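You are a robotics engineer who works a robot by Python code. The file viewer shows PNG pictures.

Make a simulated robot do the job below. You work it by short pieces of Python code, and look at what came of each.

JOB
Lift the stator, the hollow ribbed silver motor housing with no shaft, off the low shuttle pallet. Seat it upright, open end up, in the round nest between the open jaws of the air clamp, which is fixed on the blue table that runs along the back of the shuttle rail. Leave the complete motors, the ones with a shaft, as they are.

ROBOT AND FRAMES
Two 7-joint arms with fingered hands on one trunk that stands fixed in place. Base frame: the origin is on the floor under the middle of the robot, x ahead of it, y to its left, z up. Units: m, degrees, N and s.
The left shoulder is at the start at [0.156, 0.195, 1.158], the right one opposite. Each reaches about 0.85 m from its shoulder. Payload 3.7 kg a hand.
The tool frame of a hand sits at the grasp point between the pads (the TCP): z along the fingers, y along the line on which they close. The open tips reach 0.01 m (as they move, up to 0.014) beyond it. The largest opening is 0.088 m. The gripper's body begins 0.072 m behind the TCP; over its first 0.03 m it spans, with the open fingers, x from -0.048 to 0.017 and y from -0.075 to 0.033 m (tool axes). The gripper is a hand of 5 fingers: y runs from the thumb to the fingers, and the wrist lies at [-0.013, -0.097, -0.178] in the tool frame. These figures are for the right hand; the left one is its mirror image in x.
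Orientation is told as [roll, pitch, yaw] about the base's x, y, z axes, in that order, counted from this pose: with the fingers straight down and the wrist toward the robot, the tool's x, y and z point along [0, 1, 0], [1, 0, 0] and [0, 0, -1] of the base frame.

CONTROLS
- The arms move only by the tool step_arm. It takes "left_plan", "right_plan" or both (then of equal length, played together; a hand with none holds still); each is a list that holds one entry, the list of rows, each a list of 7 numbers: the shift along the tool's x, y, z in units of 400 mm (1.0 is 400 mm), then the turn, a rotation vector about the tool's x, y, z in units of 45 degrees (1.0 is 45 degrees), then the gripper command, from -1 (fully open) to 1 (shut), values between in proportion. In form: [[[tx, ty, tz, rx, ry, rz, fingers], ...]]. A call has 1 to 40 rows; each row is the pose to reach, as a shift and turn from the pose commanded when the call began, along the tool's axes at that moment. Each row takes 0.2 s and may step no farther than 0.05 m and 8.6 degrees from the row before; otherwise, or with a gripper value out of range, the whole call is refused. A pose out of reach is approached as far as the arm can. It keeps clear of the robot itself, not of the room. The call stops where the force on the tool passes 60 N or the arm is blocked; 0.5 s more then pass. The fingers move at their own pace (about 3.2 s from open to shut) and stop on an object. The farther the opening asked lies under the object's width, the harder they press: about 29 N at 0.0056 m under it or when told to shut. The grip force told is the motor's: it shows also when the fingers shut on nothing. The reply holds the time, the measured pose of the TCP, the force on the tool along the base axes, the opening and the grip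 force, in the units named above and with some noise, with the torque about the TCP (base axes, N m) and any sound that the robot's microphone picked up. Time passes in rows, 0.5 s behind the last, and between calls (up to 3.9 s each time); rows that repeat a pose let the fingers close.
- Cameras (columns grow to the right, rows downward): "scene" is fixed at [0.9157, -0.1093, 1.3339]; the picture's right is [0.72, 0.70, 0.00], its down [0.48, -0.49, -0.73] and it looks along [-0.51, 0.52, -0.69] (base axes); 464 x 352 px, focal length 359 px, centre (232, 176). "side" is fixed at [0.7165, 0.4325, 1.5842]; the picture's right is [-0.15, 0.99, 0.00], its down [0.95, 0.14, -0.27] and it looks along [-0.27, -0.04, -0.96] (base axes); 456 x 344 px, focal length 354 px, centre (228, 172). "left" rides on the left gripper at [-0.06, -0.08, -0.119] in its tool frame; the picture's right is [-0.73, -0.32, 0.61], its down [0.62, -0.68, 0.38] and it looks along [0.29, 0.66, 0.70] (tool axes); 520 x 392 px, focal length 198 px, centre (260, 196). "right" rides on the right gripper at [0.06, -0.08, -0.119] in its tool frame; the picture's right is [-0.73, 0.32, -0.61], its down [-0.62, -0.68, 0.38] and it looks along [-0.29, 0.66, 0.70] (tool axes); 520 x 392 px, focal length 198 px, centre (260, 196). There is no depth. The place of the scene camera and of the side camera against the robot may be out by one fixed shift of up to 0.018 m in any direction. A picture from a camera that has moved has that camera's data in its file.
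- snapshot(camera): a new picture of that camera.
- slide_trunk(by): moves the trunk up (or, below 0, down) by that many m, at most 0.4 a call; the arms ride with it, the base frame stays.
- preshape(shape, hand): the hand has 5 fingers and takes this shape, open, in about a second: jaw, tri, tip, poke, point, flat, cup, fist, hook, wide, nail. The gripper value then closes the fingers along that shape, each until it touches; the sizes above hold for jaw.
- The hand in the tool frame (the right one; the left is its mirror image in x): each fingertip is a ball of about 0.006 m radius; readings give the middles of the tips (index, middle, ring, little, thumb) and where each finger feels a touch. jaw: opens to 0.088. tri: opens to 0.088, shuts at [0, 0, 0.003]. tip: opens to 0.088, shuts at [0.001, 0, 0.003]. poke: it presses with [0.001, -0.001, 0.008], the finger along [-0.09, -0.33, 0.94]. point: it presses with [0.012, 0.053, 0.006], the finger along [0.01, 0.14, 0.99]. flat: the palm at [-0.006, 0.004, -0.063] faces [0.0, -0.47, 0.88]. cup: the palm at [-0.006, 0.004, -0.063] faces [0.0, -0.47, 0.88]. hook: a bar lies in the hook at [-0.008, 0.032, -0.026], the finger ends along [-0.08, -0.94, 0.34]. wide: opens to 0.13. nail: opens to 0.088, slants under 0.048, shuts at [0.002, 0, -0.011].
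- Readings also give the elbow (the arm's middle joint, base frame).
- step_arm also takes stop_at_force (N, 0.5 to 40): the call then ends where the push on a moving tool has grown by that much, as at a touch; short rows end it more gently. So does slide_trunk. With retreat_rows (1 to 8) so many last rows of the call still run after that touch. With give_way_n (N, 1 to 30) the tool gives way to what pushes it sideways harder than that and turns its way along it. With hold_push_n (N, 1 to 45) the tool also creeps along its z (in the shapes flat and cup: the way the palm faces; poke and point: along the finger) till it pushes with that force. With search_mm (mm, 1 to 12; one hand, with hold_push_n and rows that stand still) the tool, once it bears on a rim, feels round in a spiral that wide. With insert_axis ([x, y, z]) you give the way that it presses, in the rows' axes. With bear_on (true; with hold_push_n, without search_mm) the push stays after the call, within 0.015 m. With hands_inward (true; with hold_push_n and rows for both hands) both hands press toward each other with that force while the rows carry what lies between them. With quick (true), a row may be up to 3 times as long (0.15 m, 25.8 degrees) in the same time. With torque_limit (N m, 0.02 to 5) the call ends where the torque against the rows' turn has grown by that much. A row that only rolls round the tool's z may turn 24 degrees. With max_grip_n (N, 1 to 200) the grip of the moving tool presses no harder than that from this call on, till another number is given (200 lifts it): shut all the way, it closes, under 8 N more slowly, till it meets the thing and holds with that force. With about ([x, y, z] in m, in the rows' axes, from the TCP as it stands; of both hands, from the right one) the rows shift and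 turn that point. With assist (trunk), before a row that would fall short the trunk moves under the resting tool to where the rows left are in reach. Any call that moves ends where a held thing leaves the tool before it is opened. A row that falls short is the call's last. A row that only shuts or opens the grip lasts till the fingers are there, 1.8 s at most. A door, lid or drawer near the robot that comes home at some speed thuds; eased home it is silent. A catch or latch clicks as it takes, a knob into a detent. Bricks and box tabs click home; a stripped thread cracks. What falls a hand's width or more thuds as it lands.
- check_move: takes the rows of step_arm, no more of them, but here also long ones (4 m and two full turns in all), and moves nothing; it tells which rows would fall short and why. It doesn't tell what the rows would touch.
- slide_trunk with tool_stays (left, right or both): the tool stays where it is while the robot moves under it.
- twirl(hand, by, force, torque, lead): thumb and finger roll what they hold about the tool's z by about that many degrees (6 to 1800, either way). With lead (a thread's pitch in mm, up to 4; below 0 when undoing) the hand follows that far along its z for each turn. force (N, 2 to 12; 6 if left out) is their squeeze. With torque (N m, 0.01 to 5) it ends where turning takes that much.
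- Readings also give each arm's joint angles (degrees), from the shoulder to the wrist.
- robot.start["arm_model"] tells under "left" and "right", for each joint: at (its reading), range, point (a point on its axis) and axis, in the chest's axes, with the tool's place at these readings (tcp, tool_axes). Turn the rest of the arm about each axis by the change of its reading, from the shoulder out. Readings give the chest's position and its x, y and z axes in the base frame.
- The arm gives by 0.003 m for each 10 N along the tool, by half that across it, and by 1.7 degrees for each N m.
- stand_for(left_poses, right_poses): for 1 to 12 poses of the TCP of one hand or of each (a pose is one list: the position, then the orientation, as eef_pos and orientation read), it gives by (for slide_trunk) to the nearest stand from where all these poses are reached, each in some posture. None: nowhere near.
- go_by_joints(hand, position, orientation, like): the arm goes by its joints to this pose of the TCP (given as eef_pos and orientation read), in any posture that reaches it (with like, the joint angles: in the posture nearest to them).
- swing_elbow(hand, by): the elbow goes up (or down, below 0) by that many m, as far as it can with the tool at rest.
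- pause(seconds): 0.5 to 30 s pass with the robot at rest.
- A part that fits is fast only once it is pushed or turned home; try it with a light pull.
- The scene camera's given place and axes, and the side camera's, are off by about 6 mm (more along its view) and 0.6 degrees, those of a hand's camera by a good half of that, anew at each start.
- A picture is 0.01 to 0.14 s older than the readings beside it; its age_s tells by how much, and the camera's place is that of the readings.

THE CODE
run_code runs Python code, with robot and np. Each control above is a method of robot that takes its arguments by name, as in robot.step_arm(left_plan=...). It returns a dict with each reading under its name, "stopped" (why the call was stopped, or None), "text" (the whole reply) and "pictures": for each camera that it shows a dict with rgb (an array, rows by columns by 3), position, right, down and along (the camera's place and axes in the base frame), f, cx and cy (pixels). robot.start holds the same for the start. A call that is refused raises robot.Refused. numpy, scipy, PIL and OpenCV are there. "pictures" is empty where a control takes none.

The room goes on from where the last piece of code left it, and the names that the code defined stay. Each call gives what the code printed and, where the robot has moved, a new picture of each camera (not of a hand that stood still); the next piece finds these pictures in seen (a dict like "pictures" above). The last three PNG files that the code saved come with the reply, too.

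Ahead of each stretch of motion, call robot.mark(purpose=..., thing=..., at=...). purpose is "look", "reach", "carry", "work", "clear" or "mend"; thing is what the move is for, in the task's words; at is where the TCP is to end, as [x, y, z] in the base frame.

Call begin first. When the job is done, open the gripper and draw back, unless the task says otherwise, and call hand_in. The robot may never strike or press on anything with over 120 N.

Request:
begin()

```text
The code runs in /workdir/runs/start0.
clock: 0.0
left_eef_pos: [0.3949, 0.4467, 0.9109]
left_orientation: [0.0, -0.1, -0.1]
left_wrist_force: [-0.9, -0.2, -1.0]
left_moment: [0.0, 0.03, 0.02]
left_opening: 0.088
left_gripper_force: 0.0
left_shape: jaw
left_fingertips: [[-0.0048, 0.0485, 0.0016], [0.0088, 0.0496, 0.0026], [0.0238, 0.0501, 0.0], [0.0364, 0.0476, -0.0165], [0.0006, -0.05, 0.0012]]
left_joint angles: [-9.8, 35.5, 54.6, 133.3, 62.0, -87.2, -4.8]
left_elbow: [0.0392, 0.4084, 0.9296]
right_eef_pos: [0.4962, 0.0413, 0.9563]
right_orientation: [0.0, -0.1, 0.0]
right_wrist_force: [-0.2, 0.3, -0.4]
right_moment: [-0.03, 0.01, 0.01]
right_opening: 0.0874
right_gripper_force: 0.0
right_shape: jaw
right_fingertips: [[0.005, 0.049, 0.0021], [-0.0088, 0.0496, 0.0025], [-0.0227, 0.0499, -0.0004], [-0.0357, 0.048, -0.0154], [-0.0002, -0.0496, 0.0007]]
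right_joint angles: [109.8, 17.9, -93.7, 128.9, -128.3, 100.5, -71.5]
right_elbow: [0.4831, -0.2703, 1.1507]
trunk travel left (down, up): [-0.18, 0.235]
chest position: [0.137, 0.0004, 1.1657]
chest axes: [[0.9337, 0.0004, -0.3581], [-0.0004, 1.0, 0.0], [0.3581, 0.0001, 0.9337]]
at 0 s; pictures: scene, right, left, side
```

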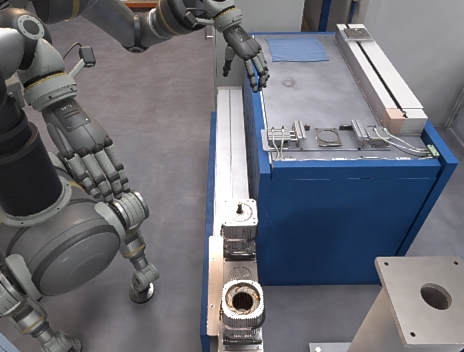

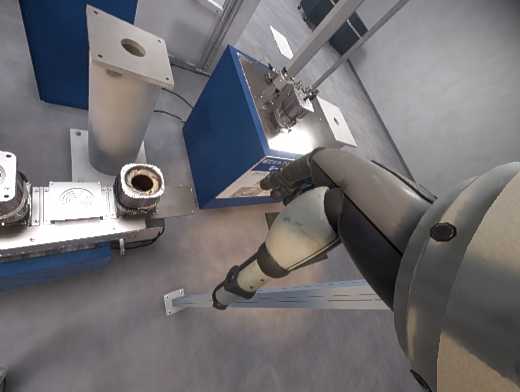

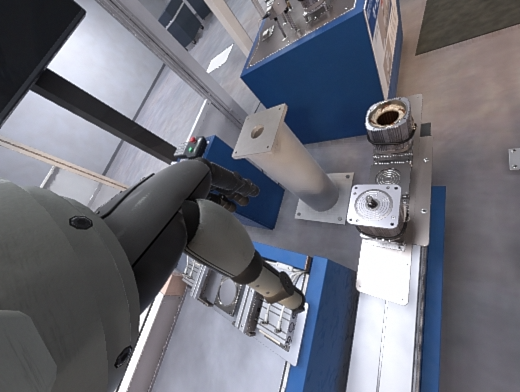

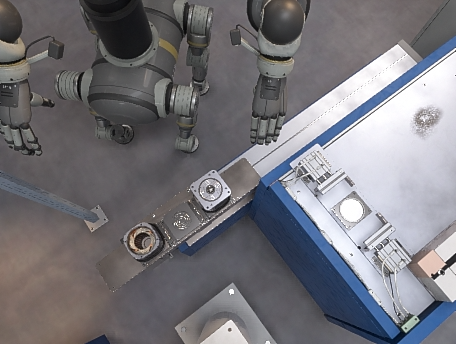

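```python
from PIL import Image
import cv2
P=robot.start['pictures']
for k,v in P.items():
    print(k,{a:(b if a!='rgb' else b.shape) for a,b in v.items()})
def crop(p,box,s,name):
    im=Image.fromarray(p['rgb']).crop(box); im=im.resize((im.width*s,im.height*s),Image.BICUBIC); im.save(name)
crop(P['scene'],(0,0,464,352),3,'a.png')
crop(P['side'],(0,0,456,344),3,'b.png')
print(robot.start.keys()); print(robot.start['arm_model'])
```

```text
scene {'position': array([ 0.9157, -0.1093,  1.3339]), 'right': array([0.7179, 0.6962, 0.    ]), 'down': array([ 0.478 , -0.4928, -0.7271]), 'along': array([-0.5062,  0.522 , -0.6865]), 'f': 359.2, 'cx': 232.0, 'cy': 176.0, 'age_s': 0.122, 'rgb': (352, 464, 3)}
right {'position': array([0.4161, 0.1009, 1.0763]), 'right': array([ 0.3232, -0.7266,  0.6064]), 'down': array([-0.6814, -0.6233, -0.3836]), 'along': array([ 0.6566, -0.2892, -0.6966]), 'f': 198.3, 'cx': 260.0, 'cy': 196.0, 'age_s': 0.108, 'rgb': (392, 520, 3)}
left {'position': array([0.3156, 0.3884, 1.0309]), 'right': array([-0.3241, -0.7267, -0.6058]), 'down': array([-0.6809,  0.6236, -0.384 ]), 'along': array([ 0.6568,  0.288 , -0.6968]), 'f': 198.3, 'cx': 260.0, 'cy': 196.0, 'age_s': 0.122, 'rgb': (392, 520, 3)}
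side {'position': array([0.7165, 0.4325, 1.5842]), 'right': array([-0.1495,  0.9888,  0.    ]), 'down': array([ 0.951 ,  0.1438, -0.2738]), 'along': array([-0.2707, -0.0409, -0.9618]), 'f': 353.9, 'cx': 228.0, 'cy': 172.0, 'age_s': 0.127, 'rgb': (344, 456, 3)}
dict_keys(['stopped', 'text', 'clock', 'left_eef_pos', 'left_orientation', 'left_wrist_force', 'left_moment', 'left_opening', 'left_gripper_force', 'left_shape', 'left_fingertips', 'left_joint angles', 'left_elbow', 'right_eef_pos', 'right_orientation', 'right_wrist_force', 'right_moment', 'right_opening', 'right_gripper_force', 'right_shape', 'right_fingertips', 'right_joint angles', 'right_elbow', 'trunk travel left (down, up)', 'chest position', 'chest axes', 'pictures', 'arm_model'])
{'left': {'at': [-9.85, 35.5, 54.63, 133.34, 62.02, -87.19, -4.81], 'range': [[-66.0, 170.0], [-23.0, 147.0], [-147.0, 147.0], [2.0, 144.0], [-164.0, 164.0], [-115.0, 115.0], [-172.0, 172.0]], 'point': [[0.02, 0.125, 0.0], [0.02, 0.195, 0.0], [0.0061, 0.253, -0.0801], [-0.0068, 0.4082, -0.2559], [0.0595, 0.4428, -0.1854], [0.1785, 0.4604, -0.0146], [0.2251, 0.4604, -0.0438]], 'axis': [[0.0, -1.0, 0.0], [0.9853, 0.0, -0.171], [0.1392, -0.5808, 0.8021], [0.7459, -0.4712, -0.4707], [-0.5692, -0.0842, -0.8178], [0.0446, -0.9964, 0.0715], [-0.8479, 0.0001, 0.5302]], 'slides': [False, False, False, False, False, False, False], 'tcp': [0.3326, 0.4478, -0.1459], 'tool_axes': [[-0.0001, 1.0, -0.0004], [0.9337, 0.0003, 0.3581], [0.3581, -0.0003, -0.9337]]}, 'right': {'at': [109.77, 17.93, -93.69, 128.89, -128.28, 100.5, -71.49], 'range': [[-66.0, 170.0], [-23.0, 147.0], [-147.0, 147.0], [2.0, 144.0], [-164.0, 164.0], [-115.0, 115.0], [-172.0, 172.0]], 'point': [[0.02, -0.125, 0.0], [0.02, -0.195, 0.0], [0.1094, -0.2257, 0.0321], [0.3273, -0.2689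, 0.1084], [0.3226, -0.1666, 0.1002], [0.2557, 0.0281, 0.065], [0.3023, 0.0281, 0.0359]], 'axis': [[0.0, -1.0, 0.0], [0.3383, 0.0, -0.941], [0.8954, -0.3078, 0.3219], [-0.319, 0.0612, 0.9458], [-0.3203, 0.9322, -0.1683], [-0.5026, -0.3178, -0.804], [0.8479, 0.0001, -0.5301]], 'slides': [False, False, False, False, False, False, False], 'tcp': [0.4098, 0.0408, -0.0663], 'tool_axes': [[-0.0003, 1.0, -0.0002], [0.9337, 0.0003, 0.3581], [0.3581, -0.0001, -0.9337]]}}
at 0 s; pictures: a.png, b.png
```

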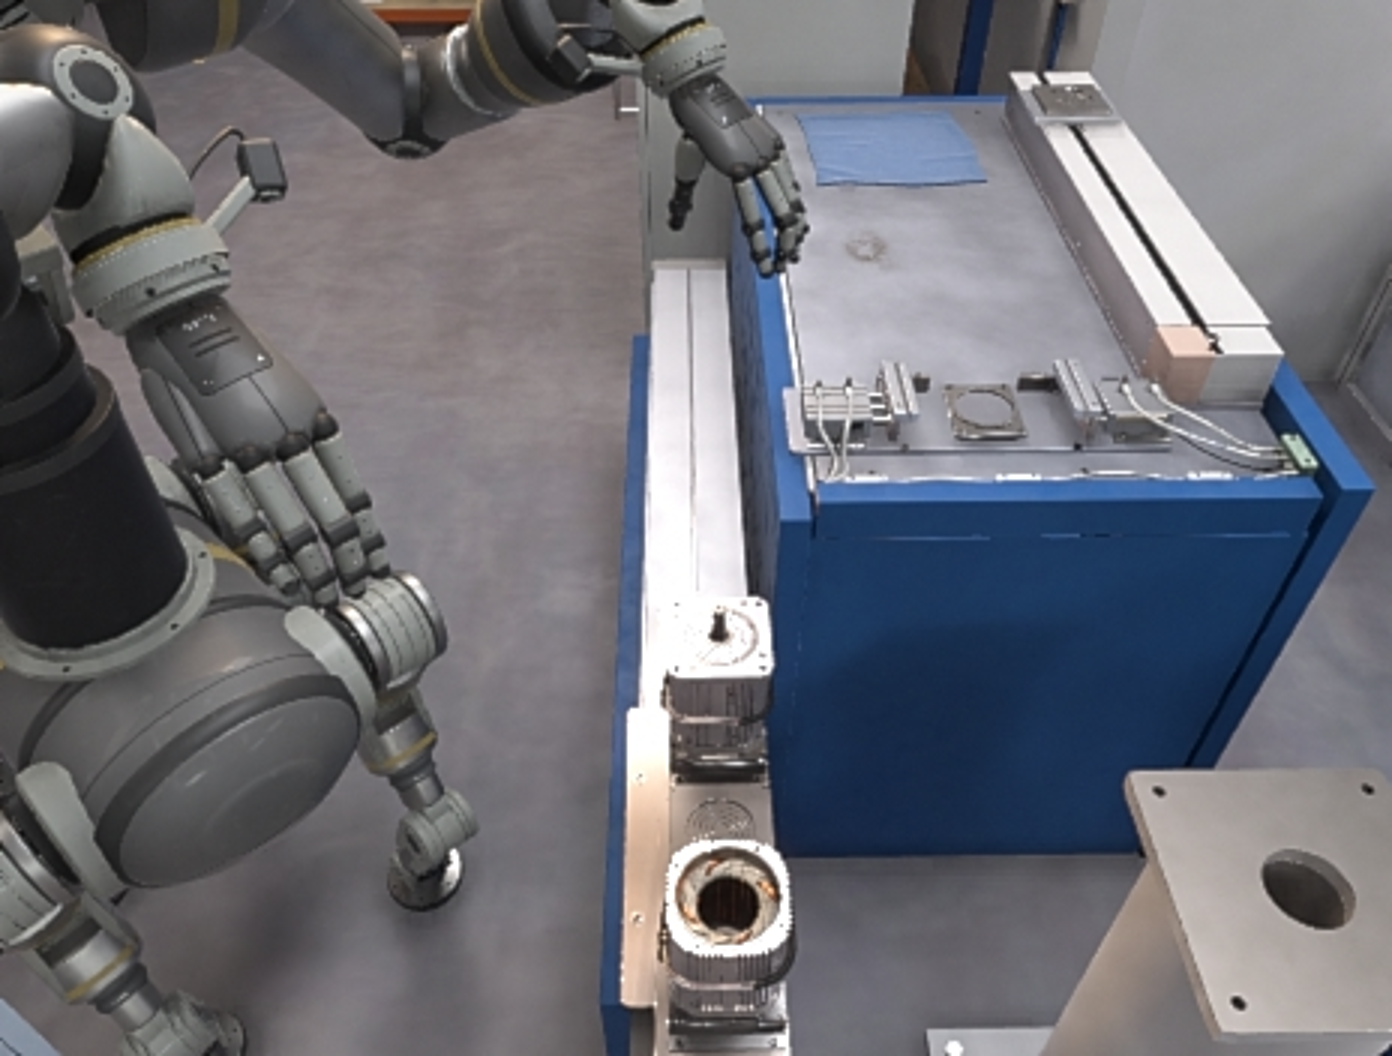

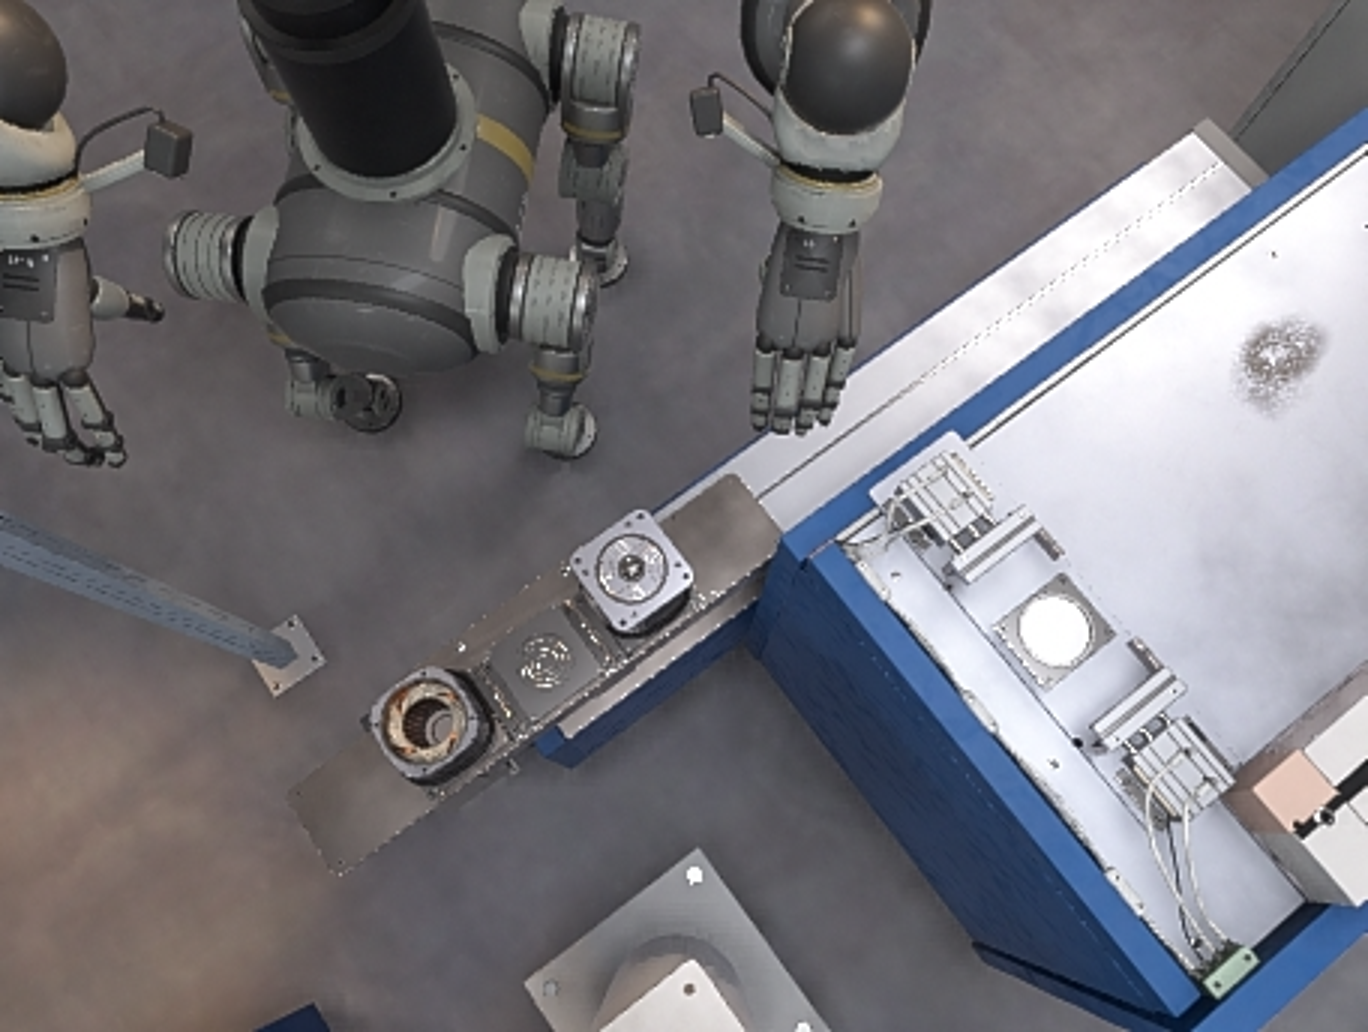

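```python
def snap(c,n=6):
    ims=[]
    for i in range(n):
        r=robot.snapshot(camera=c); p=r['pictures'][c]; ims.append(p['rgb'].astype(float))
    p=dict(p); p['rgb']=np.clip(np.mean(ims,0)+.5,0,255).astype(np.uint8); return p
A={c:snap(c) for c in ['scene','side','left','right']}
def zoom(p,box,s,grid=10):
    im=Image.fromarray(p['rgb']).crop(box); im=im.resize((im.width*s,im.height*s),Image.BICUBIC)
    a=np.array(im)
    if grid:
        for u in range((box[0]//grid+1)*grid,box[2],grid):
            x=int((u-box[0])*s); cv2.line(a,(x,0),(x,8),(255,255,0),1); cv2.putText(a,str(u),(x-12,20),0,0.4,(255,255,0),1)
        for v in range((box[1]//grid+1)*grid,box[3],grid):
            y=int((v-box[1])*s); cv2.line(a,(0,y),(8,y),(255,255,0),1); cv2.putText(a,str(v),(10,y+4),0,0.4,(255,255,0),1)
    return a
def save(n,*arrs):
    h=max(a.shape[0] for a in arrs)
    Image.fromarray(np.hstack([np.pad(a,((0,h-a.shape[0]),(0,4),(0,0))) for a in arrs])).save(n)
save('a.png',zoom(A['scene'],(205,265,285,352),9),zoom(A['side'],(105,200,190,285),9))
save('b.png',zoom(A['scene'],(285,105,375,165),9),zoom(A['side'],(310,165,400,260),8))
save('c.png',zoom(A['right'],(100,145,185,230),9),zoom(A['left'],(350,80,435,165),9))
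```

```text
at 0 s; pictures: a.png, b.png, c.png
```

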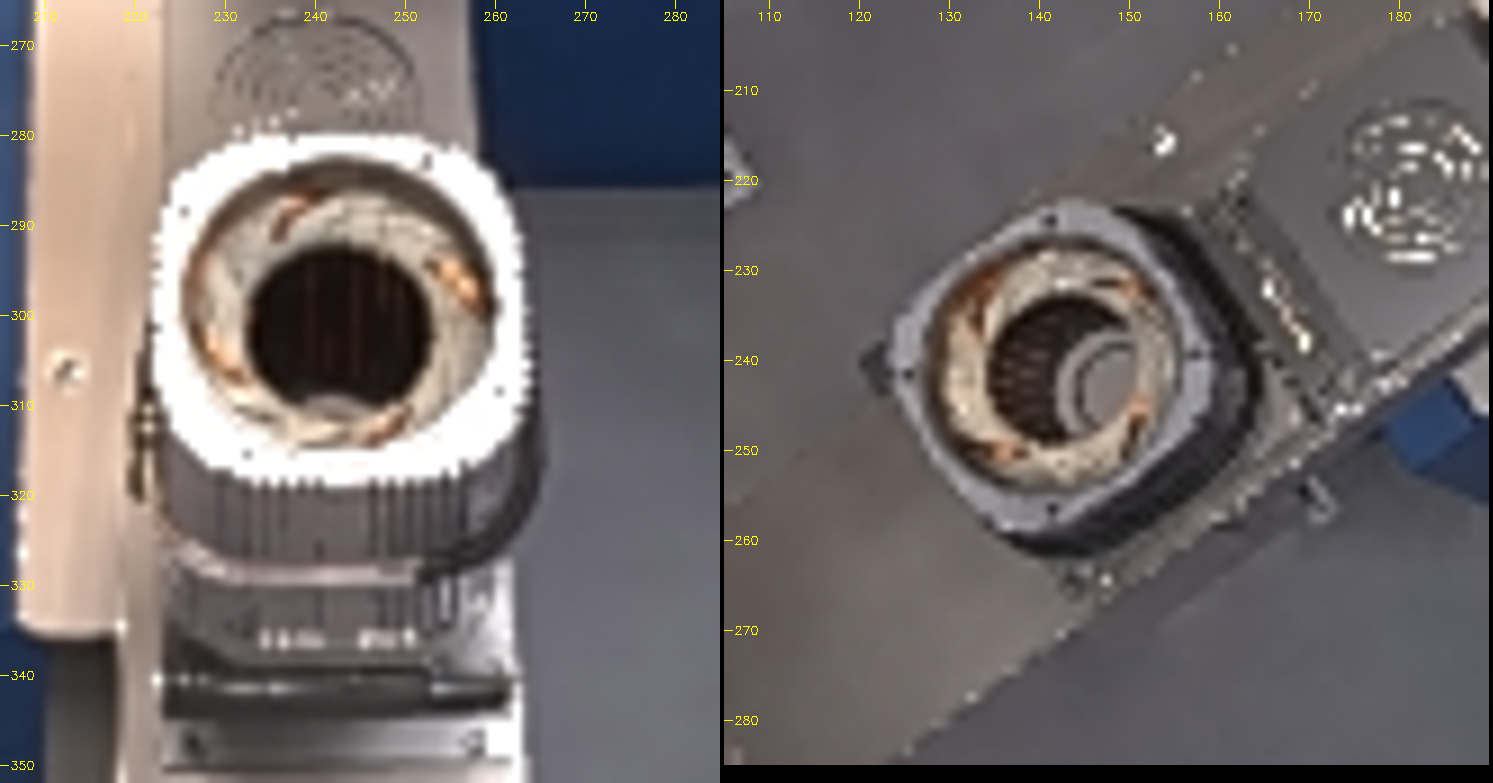

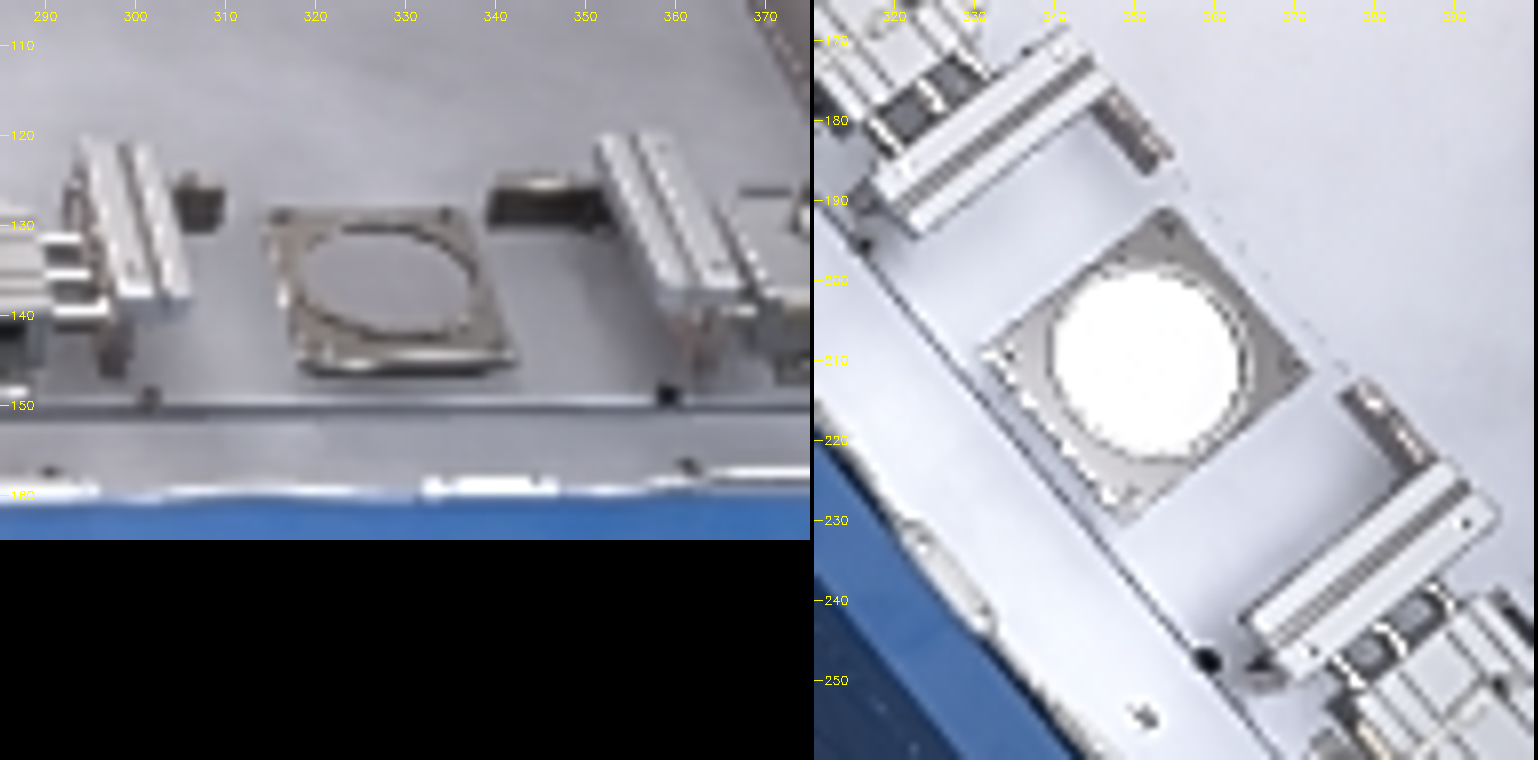

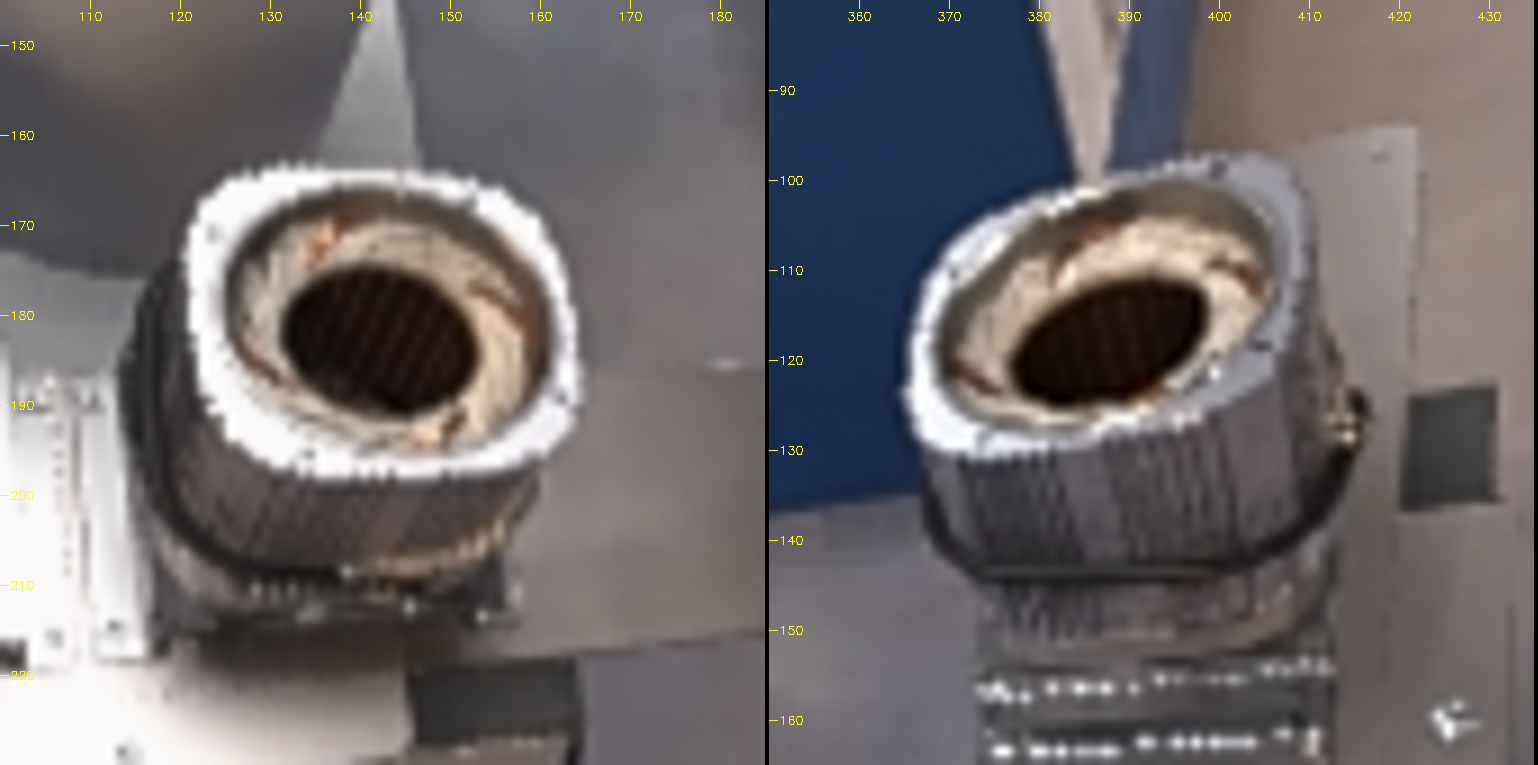

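```python
np.set_printoptions(precision=4,suppress=True)
def ray(p,uv):
    d=np.array(p['along'])+np.array(p['right'])*(uv[0]-p['cx'])/p['f']+np.array(p['down'])*(uv[1]-p['cy'])/p['f']
    return np.array(p['position']),d/np.linalg.norm(d)
def proj(p,X):
    d=np.array(X)-p['position']; z=d@p['along']
    return np.stack([p['cx']+p['f']*(d@p['right'])/z,p['cy']+p['f']*(d@p['down'])/z],-1)
def tri(obs):
    M=np.zeros((3,3));b=np.zeros(3)
    for p,uv in obs:
        o,d=ray(p,uv);Q=np.eye(3)-np.outer(d,d);M+=Q;b+=Q@o
    X=np.linalg.solve(M,b)
    return X,[np.round(proj(p,X)-uv,1) for p,uv in obs]
def onz(p,uv,z):
    o,d=ray(p,uv);return o+d*(z-o[2])/d[2]
def Z(o,s,pts,off=0): return [np.array([o[0]+(x-off)/s,o[1]+y/s]) for x,y in pts]
H={'scene':Z((205,265),9,[(184,211),(427,160),(499,391),(248,454)]),
'side':Z((105,200),9,[(1051,220),(1195,354),(1052,510),(908,373)],724),
'right':Z((100,145),9,[(309,456),(213,233),(470,203),(562,398)]),
'left':Z((350,80),9,[(1262,346),(984,438),(953,272),(1219,170)],769)}
for cams in [('scene','side'),('left','right'),tuple(H)]:
    print(cams);Xs=[]
    for i in range(4):
        X,e=tri([(A[c],H[c][i]) for c in cams]);print(X,e);Xs.append(X)
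    print('mean',np.mean(Xs,0))
N={'scene':Z((285,105),9,[(281,215),(447,213),(492,353),(311,357)]),
'side':Z((310,165),8,[(1168,228),(1290,371),(1130,497),(1008,355)],814)}
for i in range(4): print(tri([(A[c],N[c][i]) for c in N]))
save('a.png',zoom(A['left'],(170,240,320,380),7))
save('b.png',zoom(A['left'],(330,80,450,320),4),zoom(A['right'],(0,130,200,290),5))
```

```text
('scene', 'side')
[0.623  0.1752 0.6037] [array([1.1, 0.4]), array([-0.3, -0.9])]
[0.6564 0.2274 0.6035] [array([1. , 0.4]), array([-0.2, -0.8])]
[0.7083 0.1944 0.6025] [array([0.9, 0.4]), array([-0.1, -0.7])]
[0.6756 0.1422 0.6013] [array([0.7, 0.3]), array([-0.1, -0.6])]
mean [0.6658 0.1848 0.6028]
('left', 'right')
[0.6152 0.1766 0.6002] [array([-0.2, -0.1]), array([-0.1,  0.2])]
[0.6462 0.2289 0.6026] [array([-0.6, -0.3]), array([-0.3,  0.6])]
[0.6995 0.1964 0.5995] [array([-0.2, -0.1]), array([-0.1,  0.3])]
[0.668  0.144  0.5992] [array([-0.5, -0.2]), array([-0.2,  0.5])]
mean [0.6572 0.1865 0.6004]
('scene', 'side', 'right', 'left')
[0.6194 0.1758 0.5961] [array([0.2, 1. ]), array([ 0.9, -1.8]), array([ 1.3, -0.1]), array([-1.2,  0. ])]
[0.6528 0.2284 0.5958] [array([-0. ,  0.9]), array([ 1. , -1.8]), array([1.8, 0.4]), array([-1.8,  0.1])]
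[0.7055 0.1954 0.5944] [array([0. , 0.9]), array([ 1.2, -1.6]), array([1.4, 0.1]), array([-1.1,  0. ])]
[0.6729 0.1426 0.5945] [array([-0. ,  0.8]), array([ 0.9, -1.3]), array([1.1, 0.3]), array([-1.4,  0.1])]
mean [0.6627 0.1856 0.5952]
(array([0.4674, 0.7313, 0.6713]), [array([0.2, 0.1]), array([-0.1, -0.2])])
(array([0.5085, 0.7729, 0.6711]), [array([0.4, 0.1]), array([-0.1, -0.5])])
(array([0.5563, 0.727 , 0.662 ]), [array([0.2, 0. ]), array([-0. , -0.2])])
(array([0.5145, 0.6846, 0.661 ]), [array([0.5, 0.1]), array([-0.2, -0.6])])
at 0 s; pictures: a.png, b.png
```

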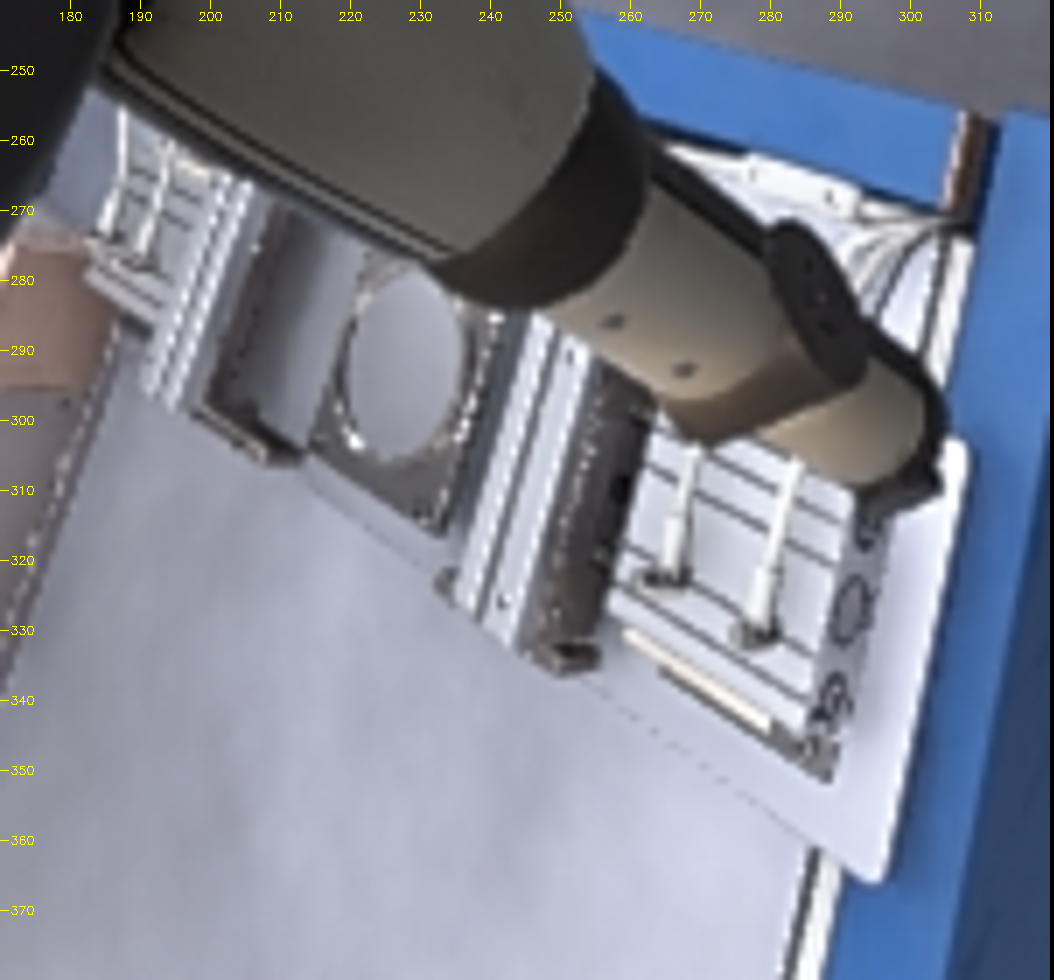

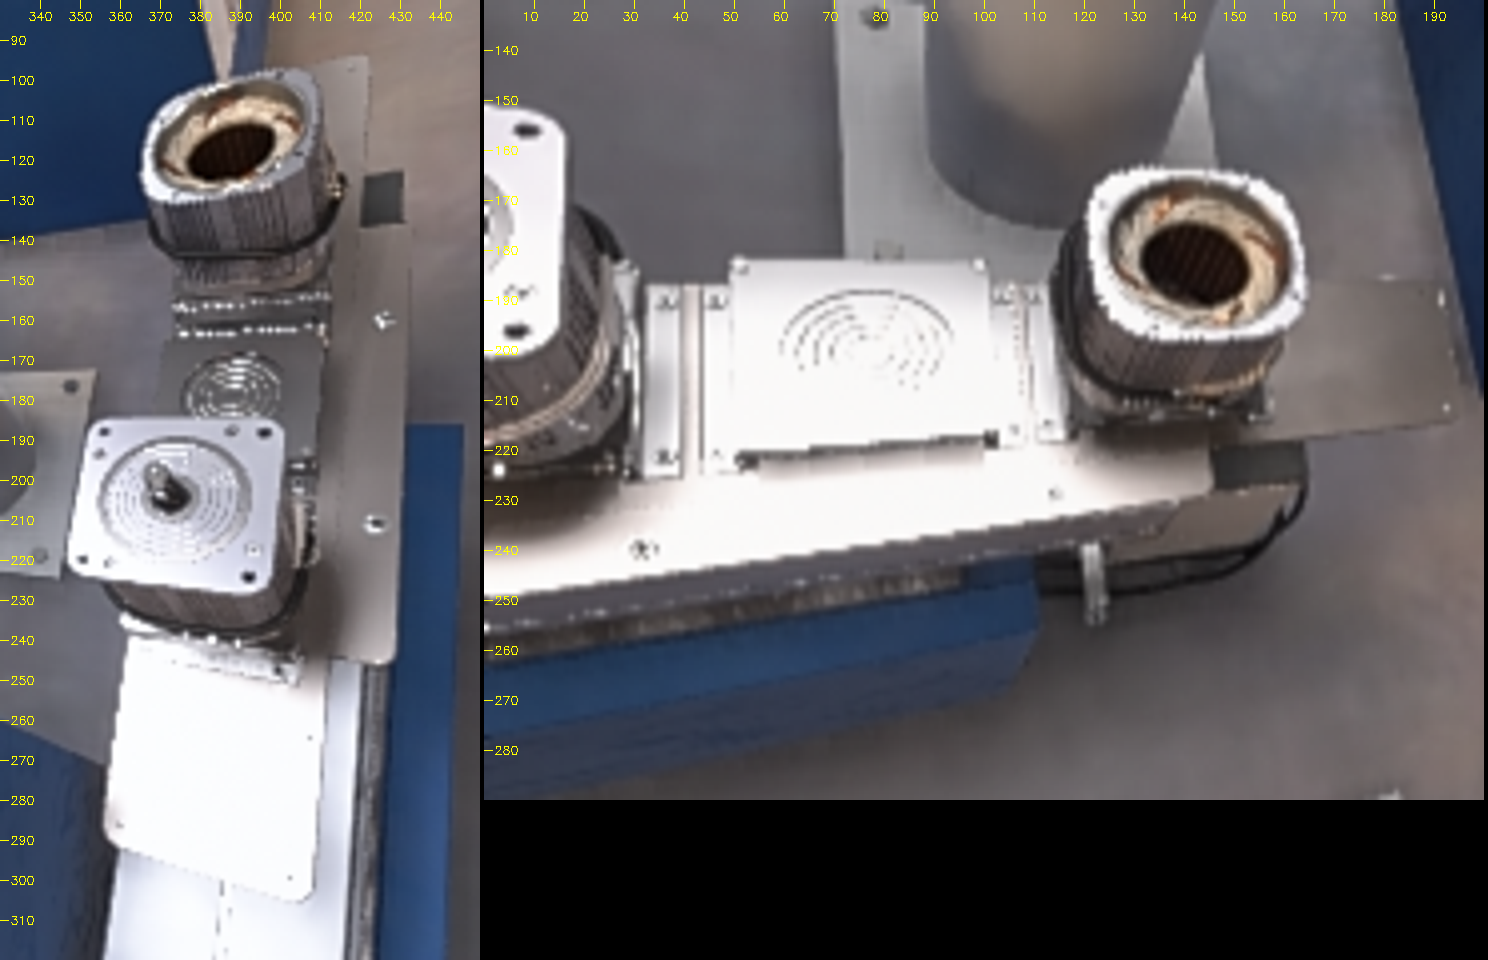

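```python
save('a.png',zoom(A['scene'],(200,190,275,275),9),zoom(A['side'],(170,160,250,245),9))
save('b.png',zoom(A['left'],(340,150,435,250),8),zoom(A['right'],(0,145,95,250),8))
save('c.png',zoom(A['scene'],(360,245,464,352),7),zoom(A['side'],(165,270,285,344),6))
```

```text
at 0 s; pictures: a.png, b.png, c.png
```

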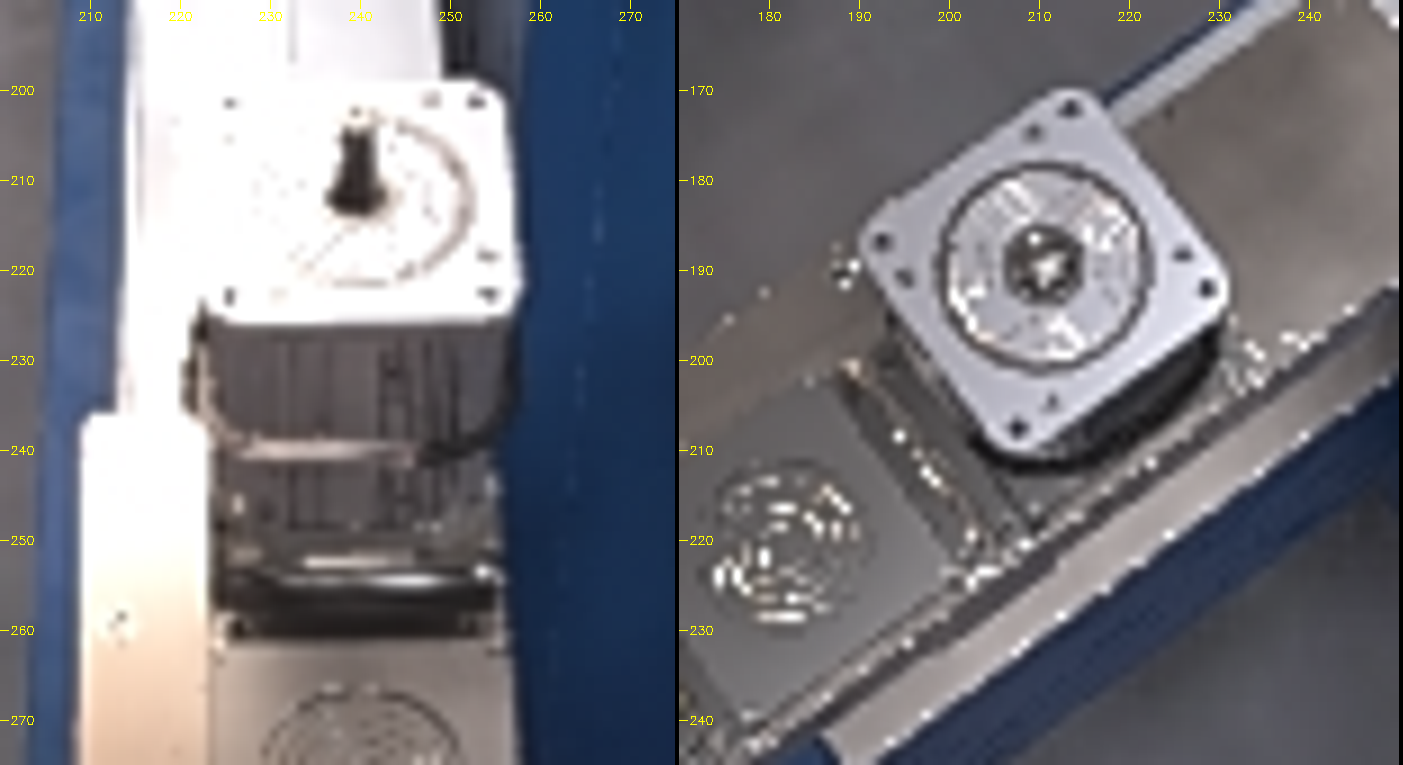

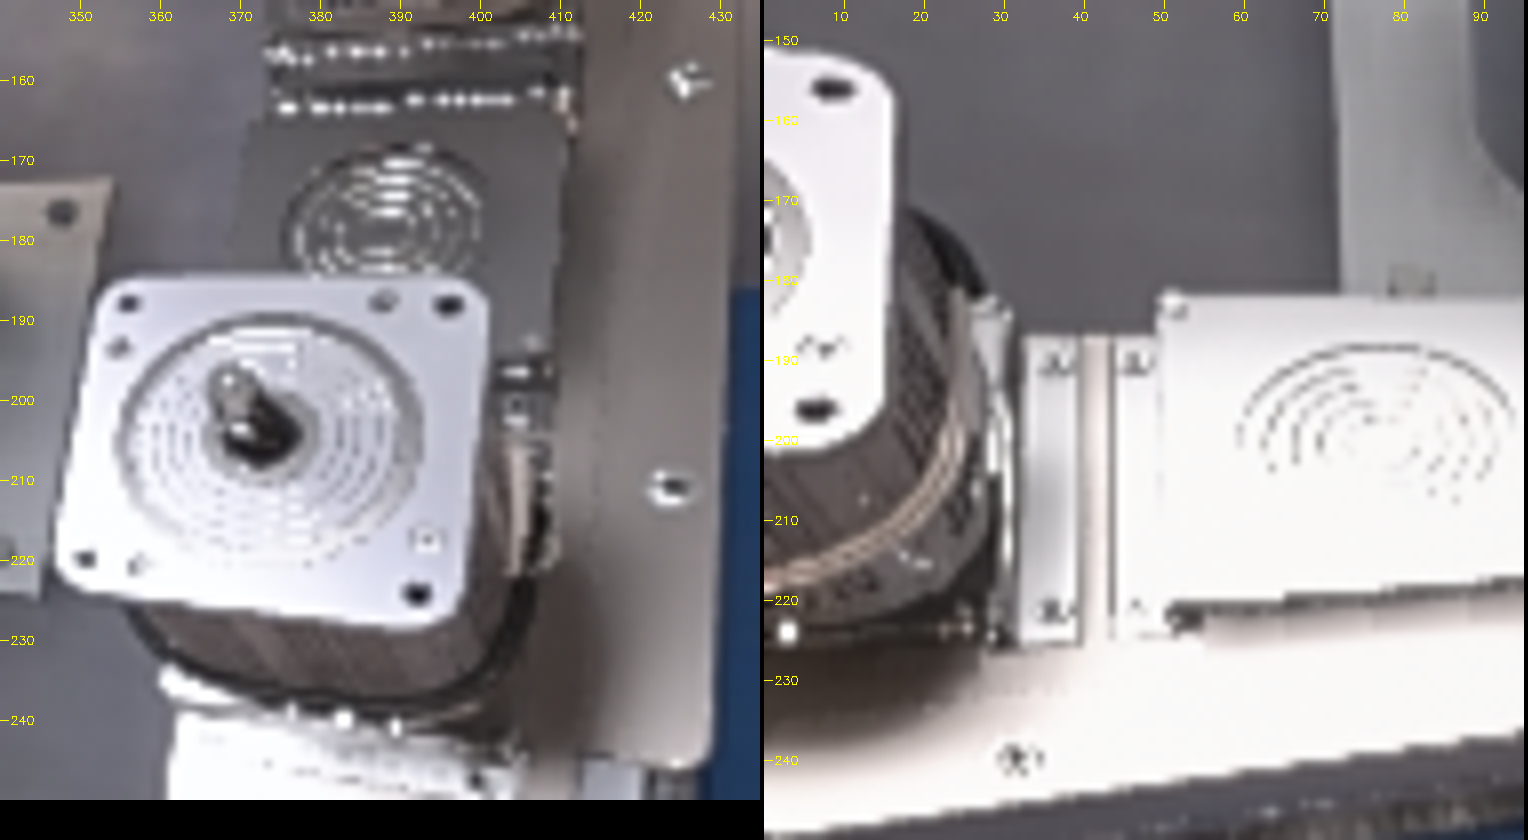

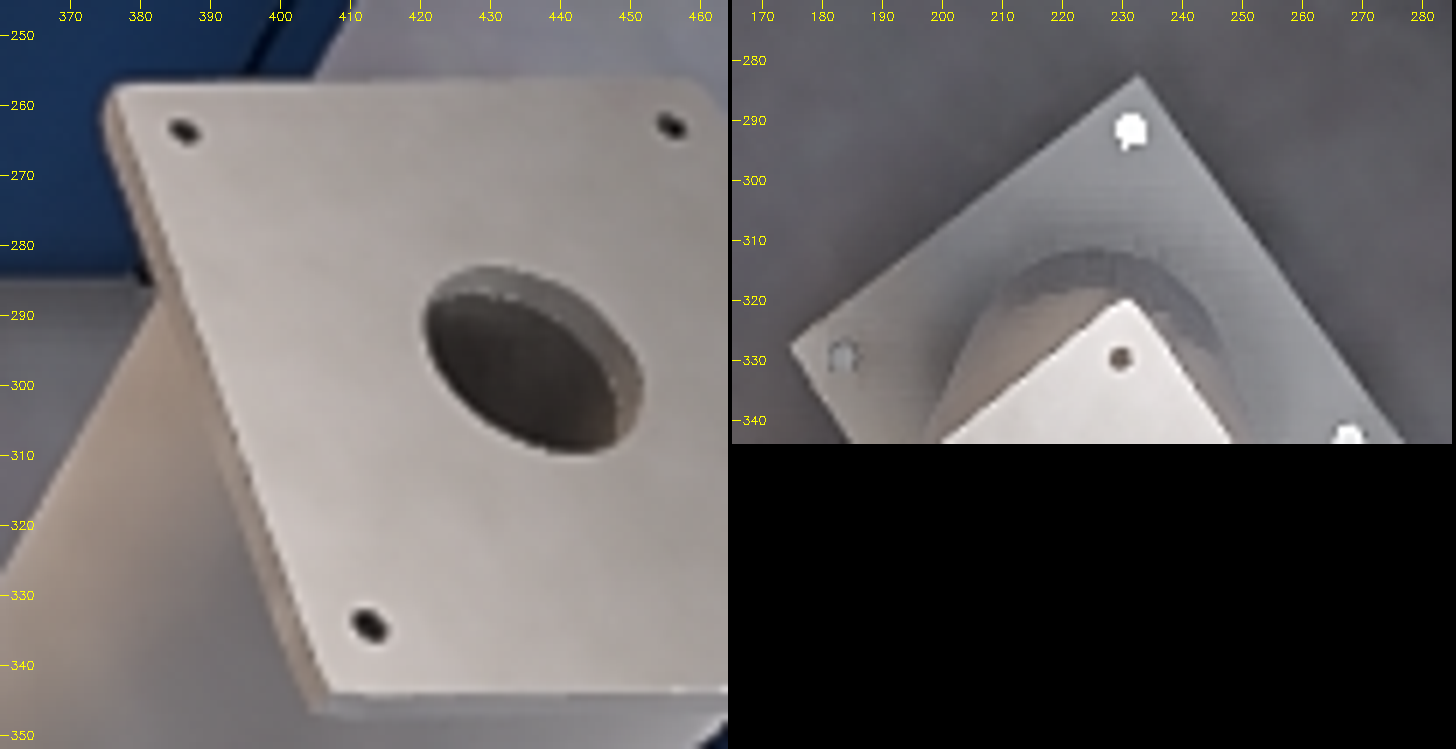

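```python
from scipy.spatial.transform import Rotation as Rot
R0=np.array([[0,1,0],[1,0,0],[0,0,-1.]]).T
def Rof(o): return Rot.from_euler('xyz',o,degrees=True).as_matrix()@R0
def oof(R): return Rot.from_matrix(R@R0.T).as_euler('xyz',degrees=True)
def tips(r,h): return np.array(r[h+'_eef_pos'])+np.array(r[h+'_fingertips'])@Rof(r[h+'_orientation']).T
def mark(a,box,s,uvs,col=(255,0,0),rad=3):
    for uv in np.atleast_2d(uvs): cv2.circle(a,(int(round((uv[0]-box[0])*s)),int(round((uv[1]-box[1])*s))),rad,col,1 if rad>1 else -1)
    return a
S=robot.start
T=np.vstack([tips(S,'left'),tips(S,'right')])
def zm(p,box,s,X,**k): return mark(zoom(p,box,s),box,s,proj(p,X),**k)
save('d.png',zm(A['scene'],(205,5,285,100),9,T),zm(A['scene'],(60,120,145,215),9,T))
save('e.png',zm(A['side'],(230,70,305,155),9,T),zm(A['side'],(0,80,75,165),9,T))
def rect(p,c,z,half=0.07,n=420):
    g=(np.arange(n)+.5)/n*2*half-half
    X=np.stack([c[0]-g[:,None]+0*g[None,:],c[1]-g[None,:]+0*g[:,None],np.full((n,n),z)],-1)
    uv=proj(p,X).astype(np.float32)-0.5
    return cv2.remap(p['rgb'],uv[...,0],uv[...,1],cv2.INTER_CUBIC)
save('f.png',rect(A['scene'],(0.6658,0.1848),0.6028),rect(A['side'],(0.6658,0.1848),0.6028),rect(A['right'],(0.6572,0.1865),0.6004),rect(A['left'],(0.6572,0.1865),0.6004))
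```

```text
at 0 s; pictures: d.png, e.png, f.png
```

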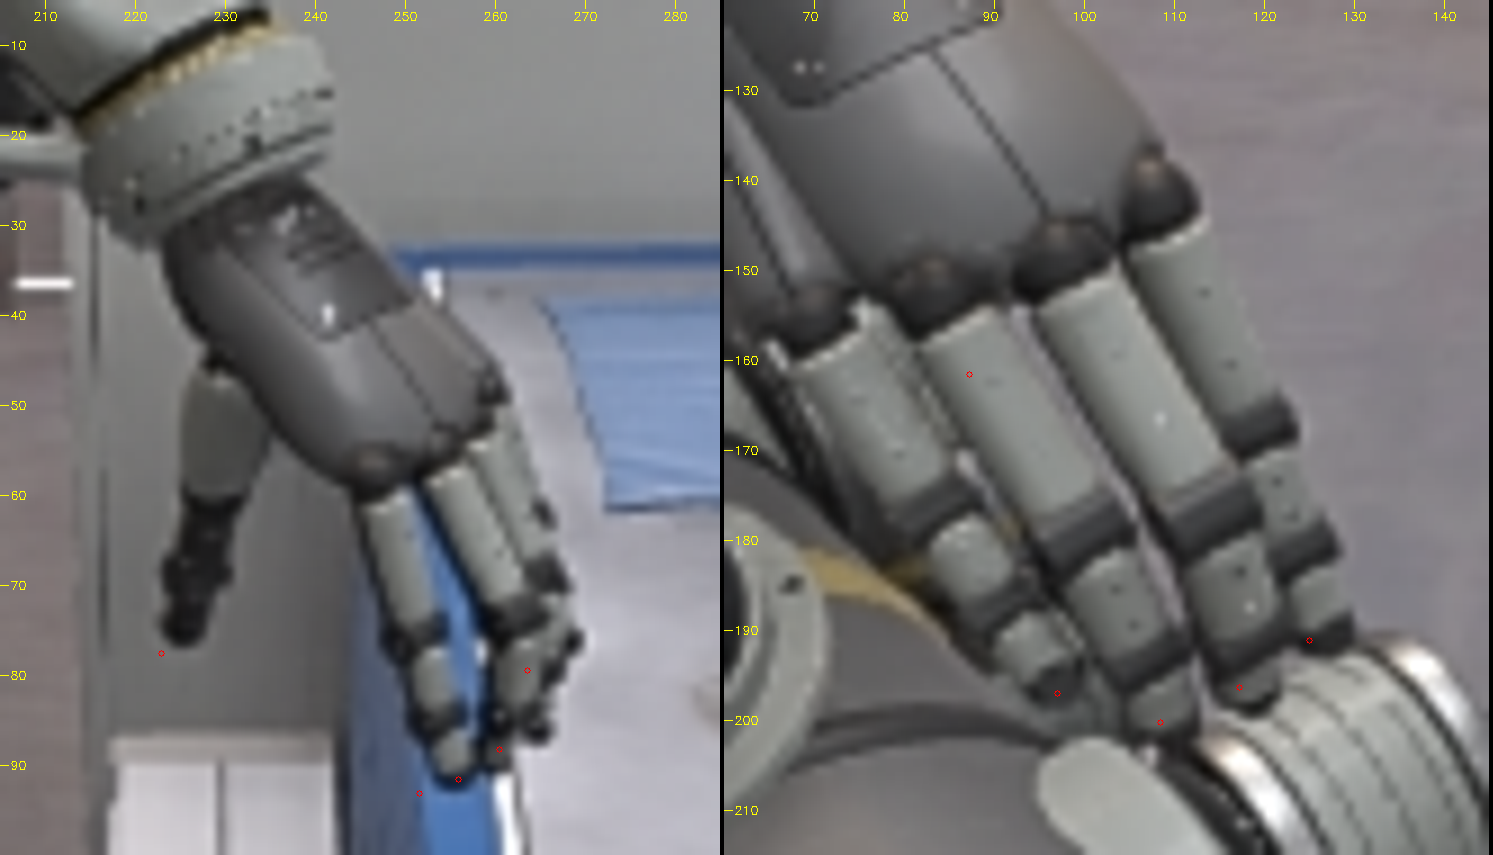

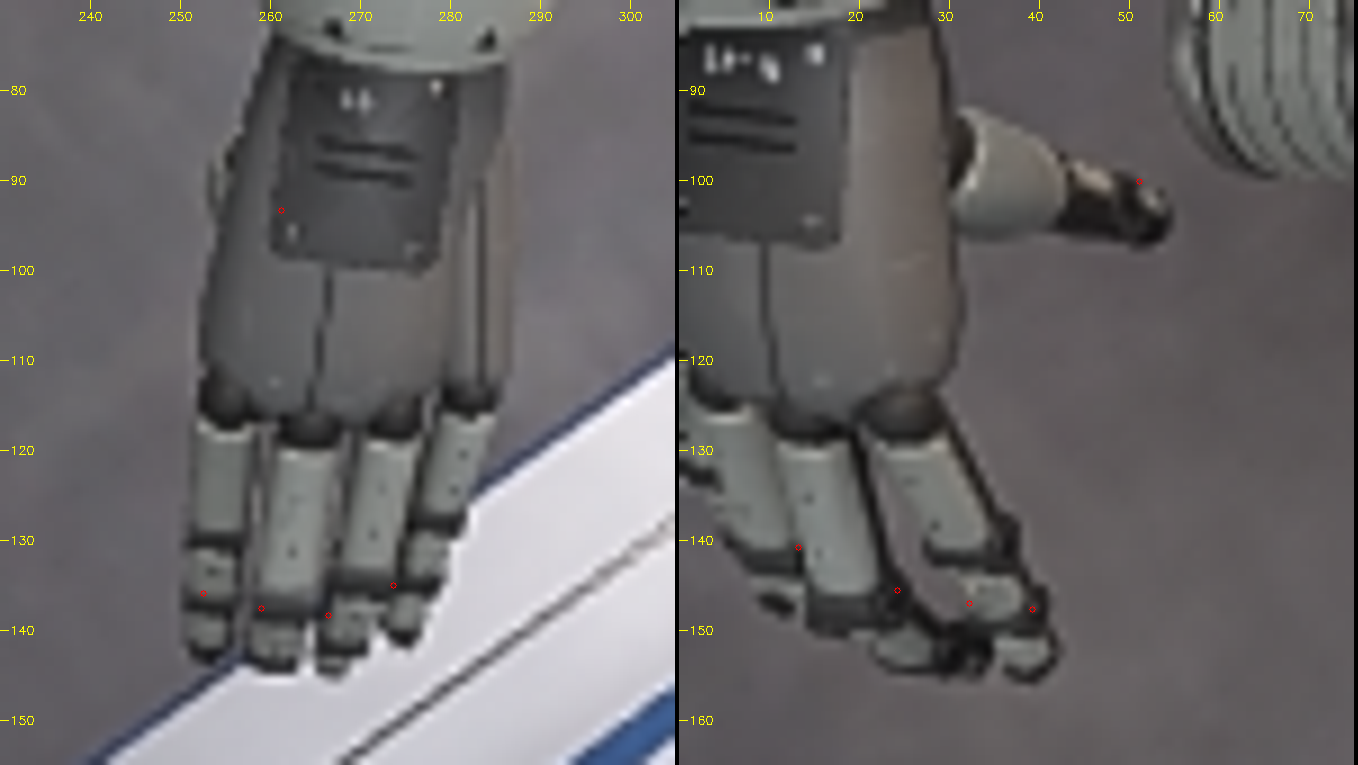

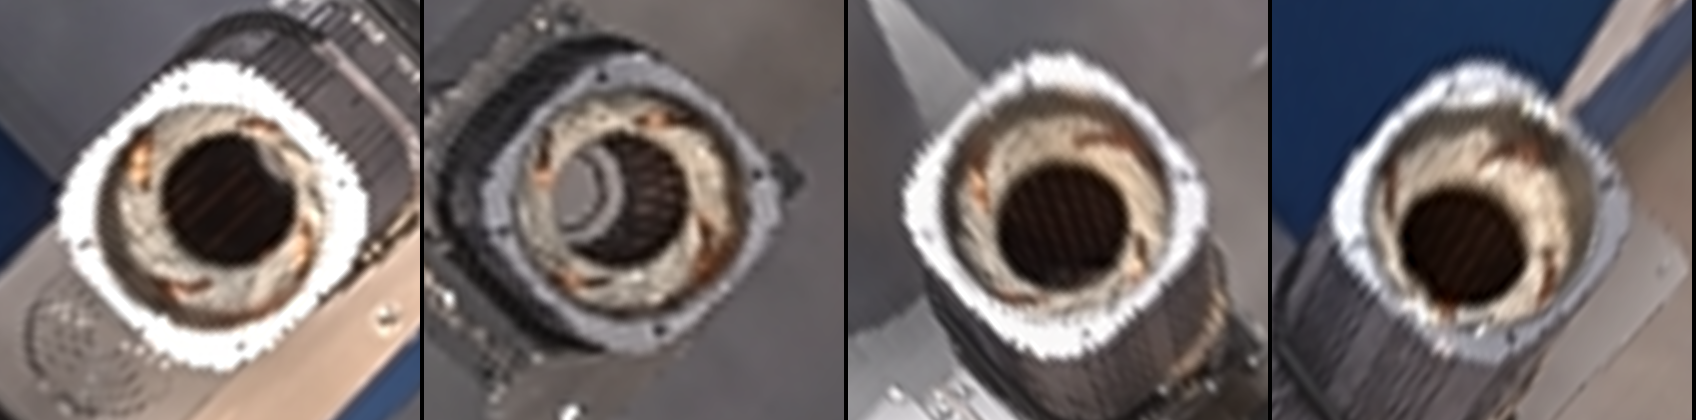

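```python
save('a.png',zoom(A['left'],(222,95,297,170),9),zoom(A['right'],(78,0,183,100),7))
save('b.png',zoom(A['right'],(150,278,200,328),9),zoom(A['side'],(72,195,122,245),9),zoom(A['left'],(480,135,520,185),9))
save('c.png',zoom(A['scene'],(250,110,330,180),9),zoom(A['side'],(255,130,345,210),9))
```

```text
at 0 s; pictures: a.png, b.png, c.png
```

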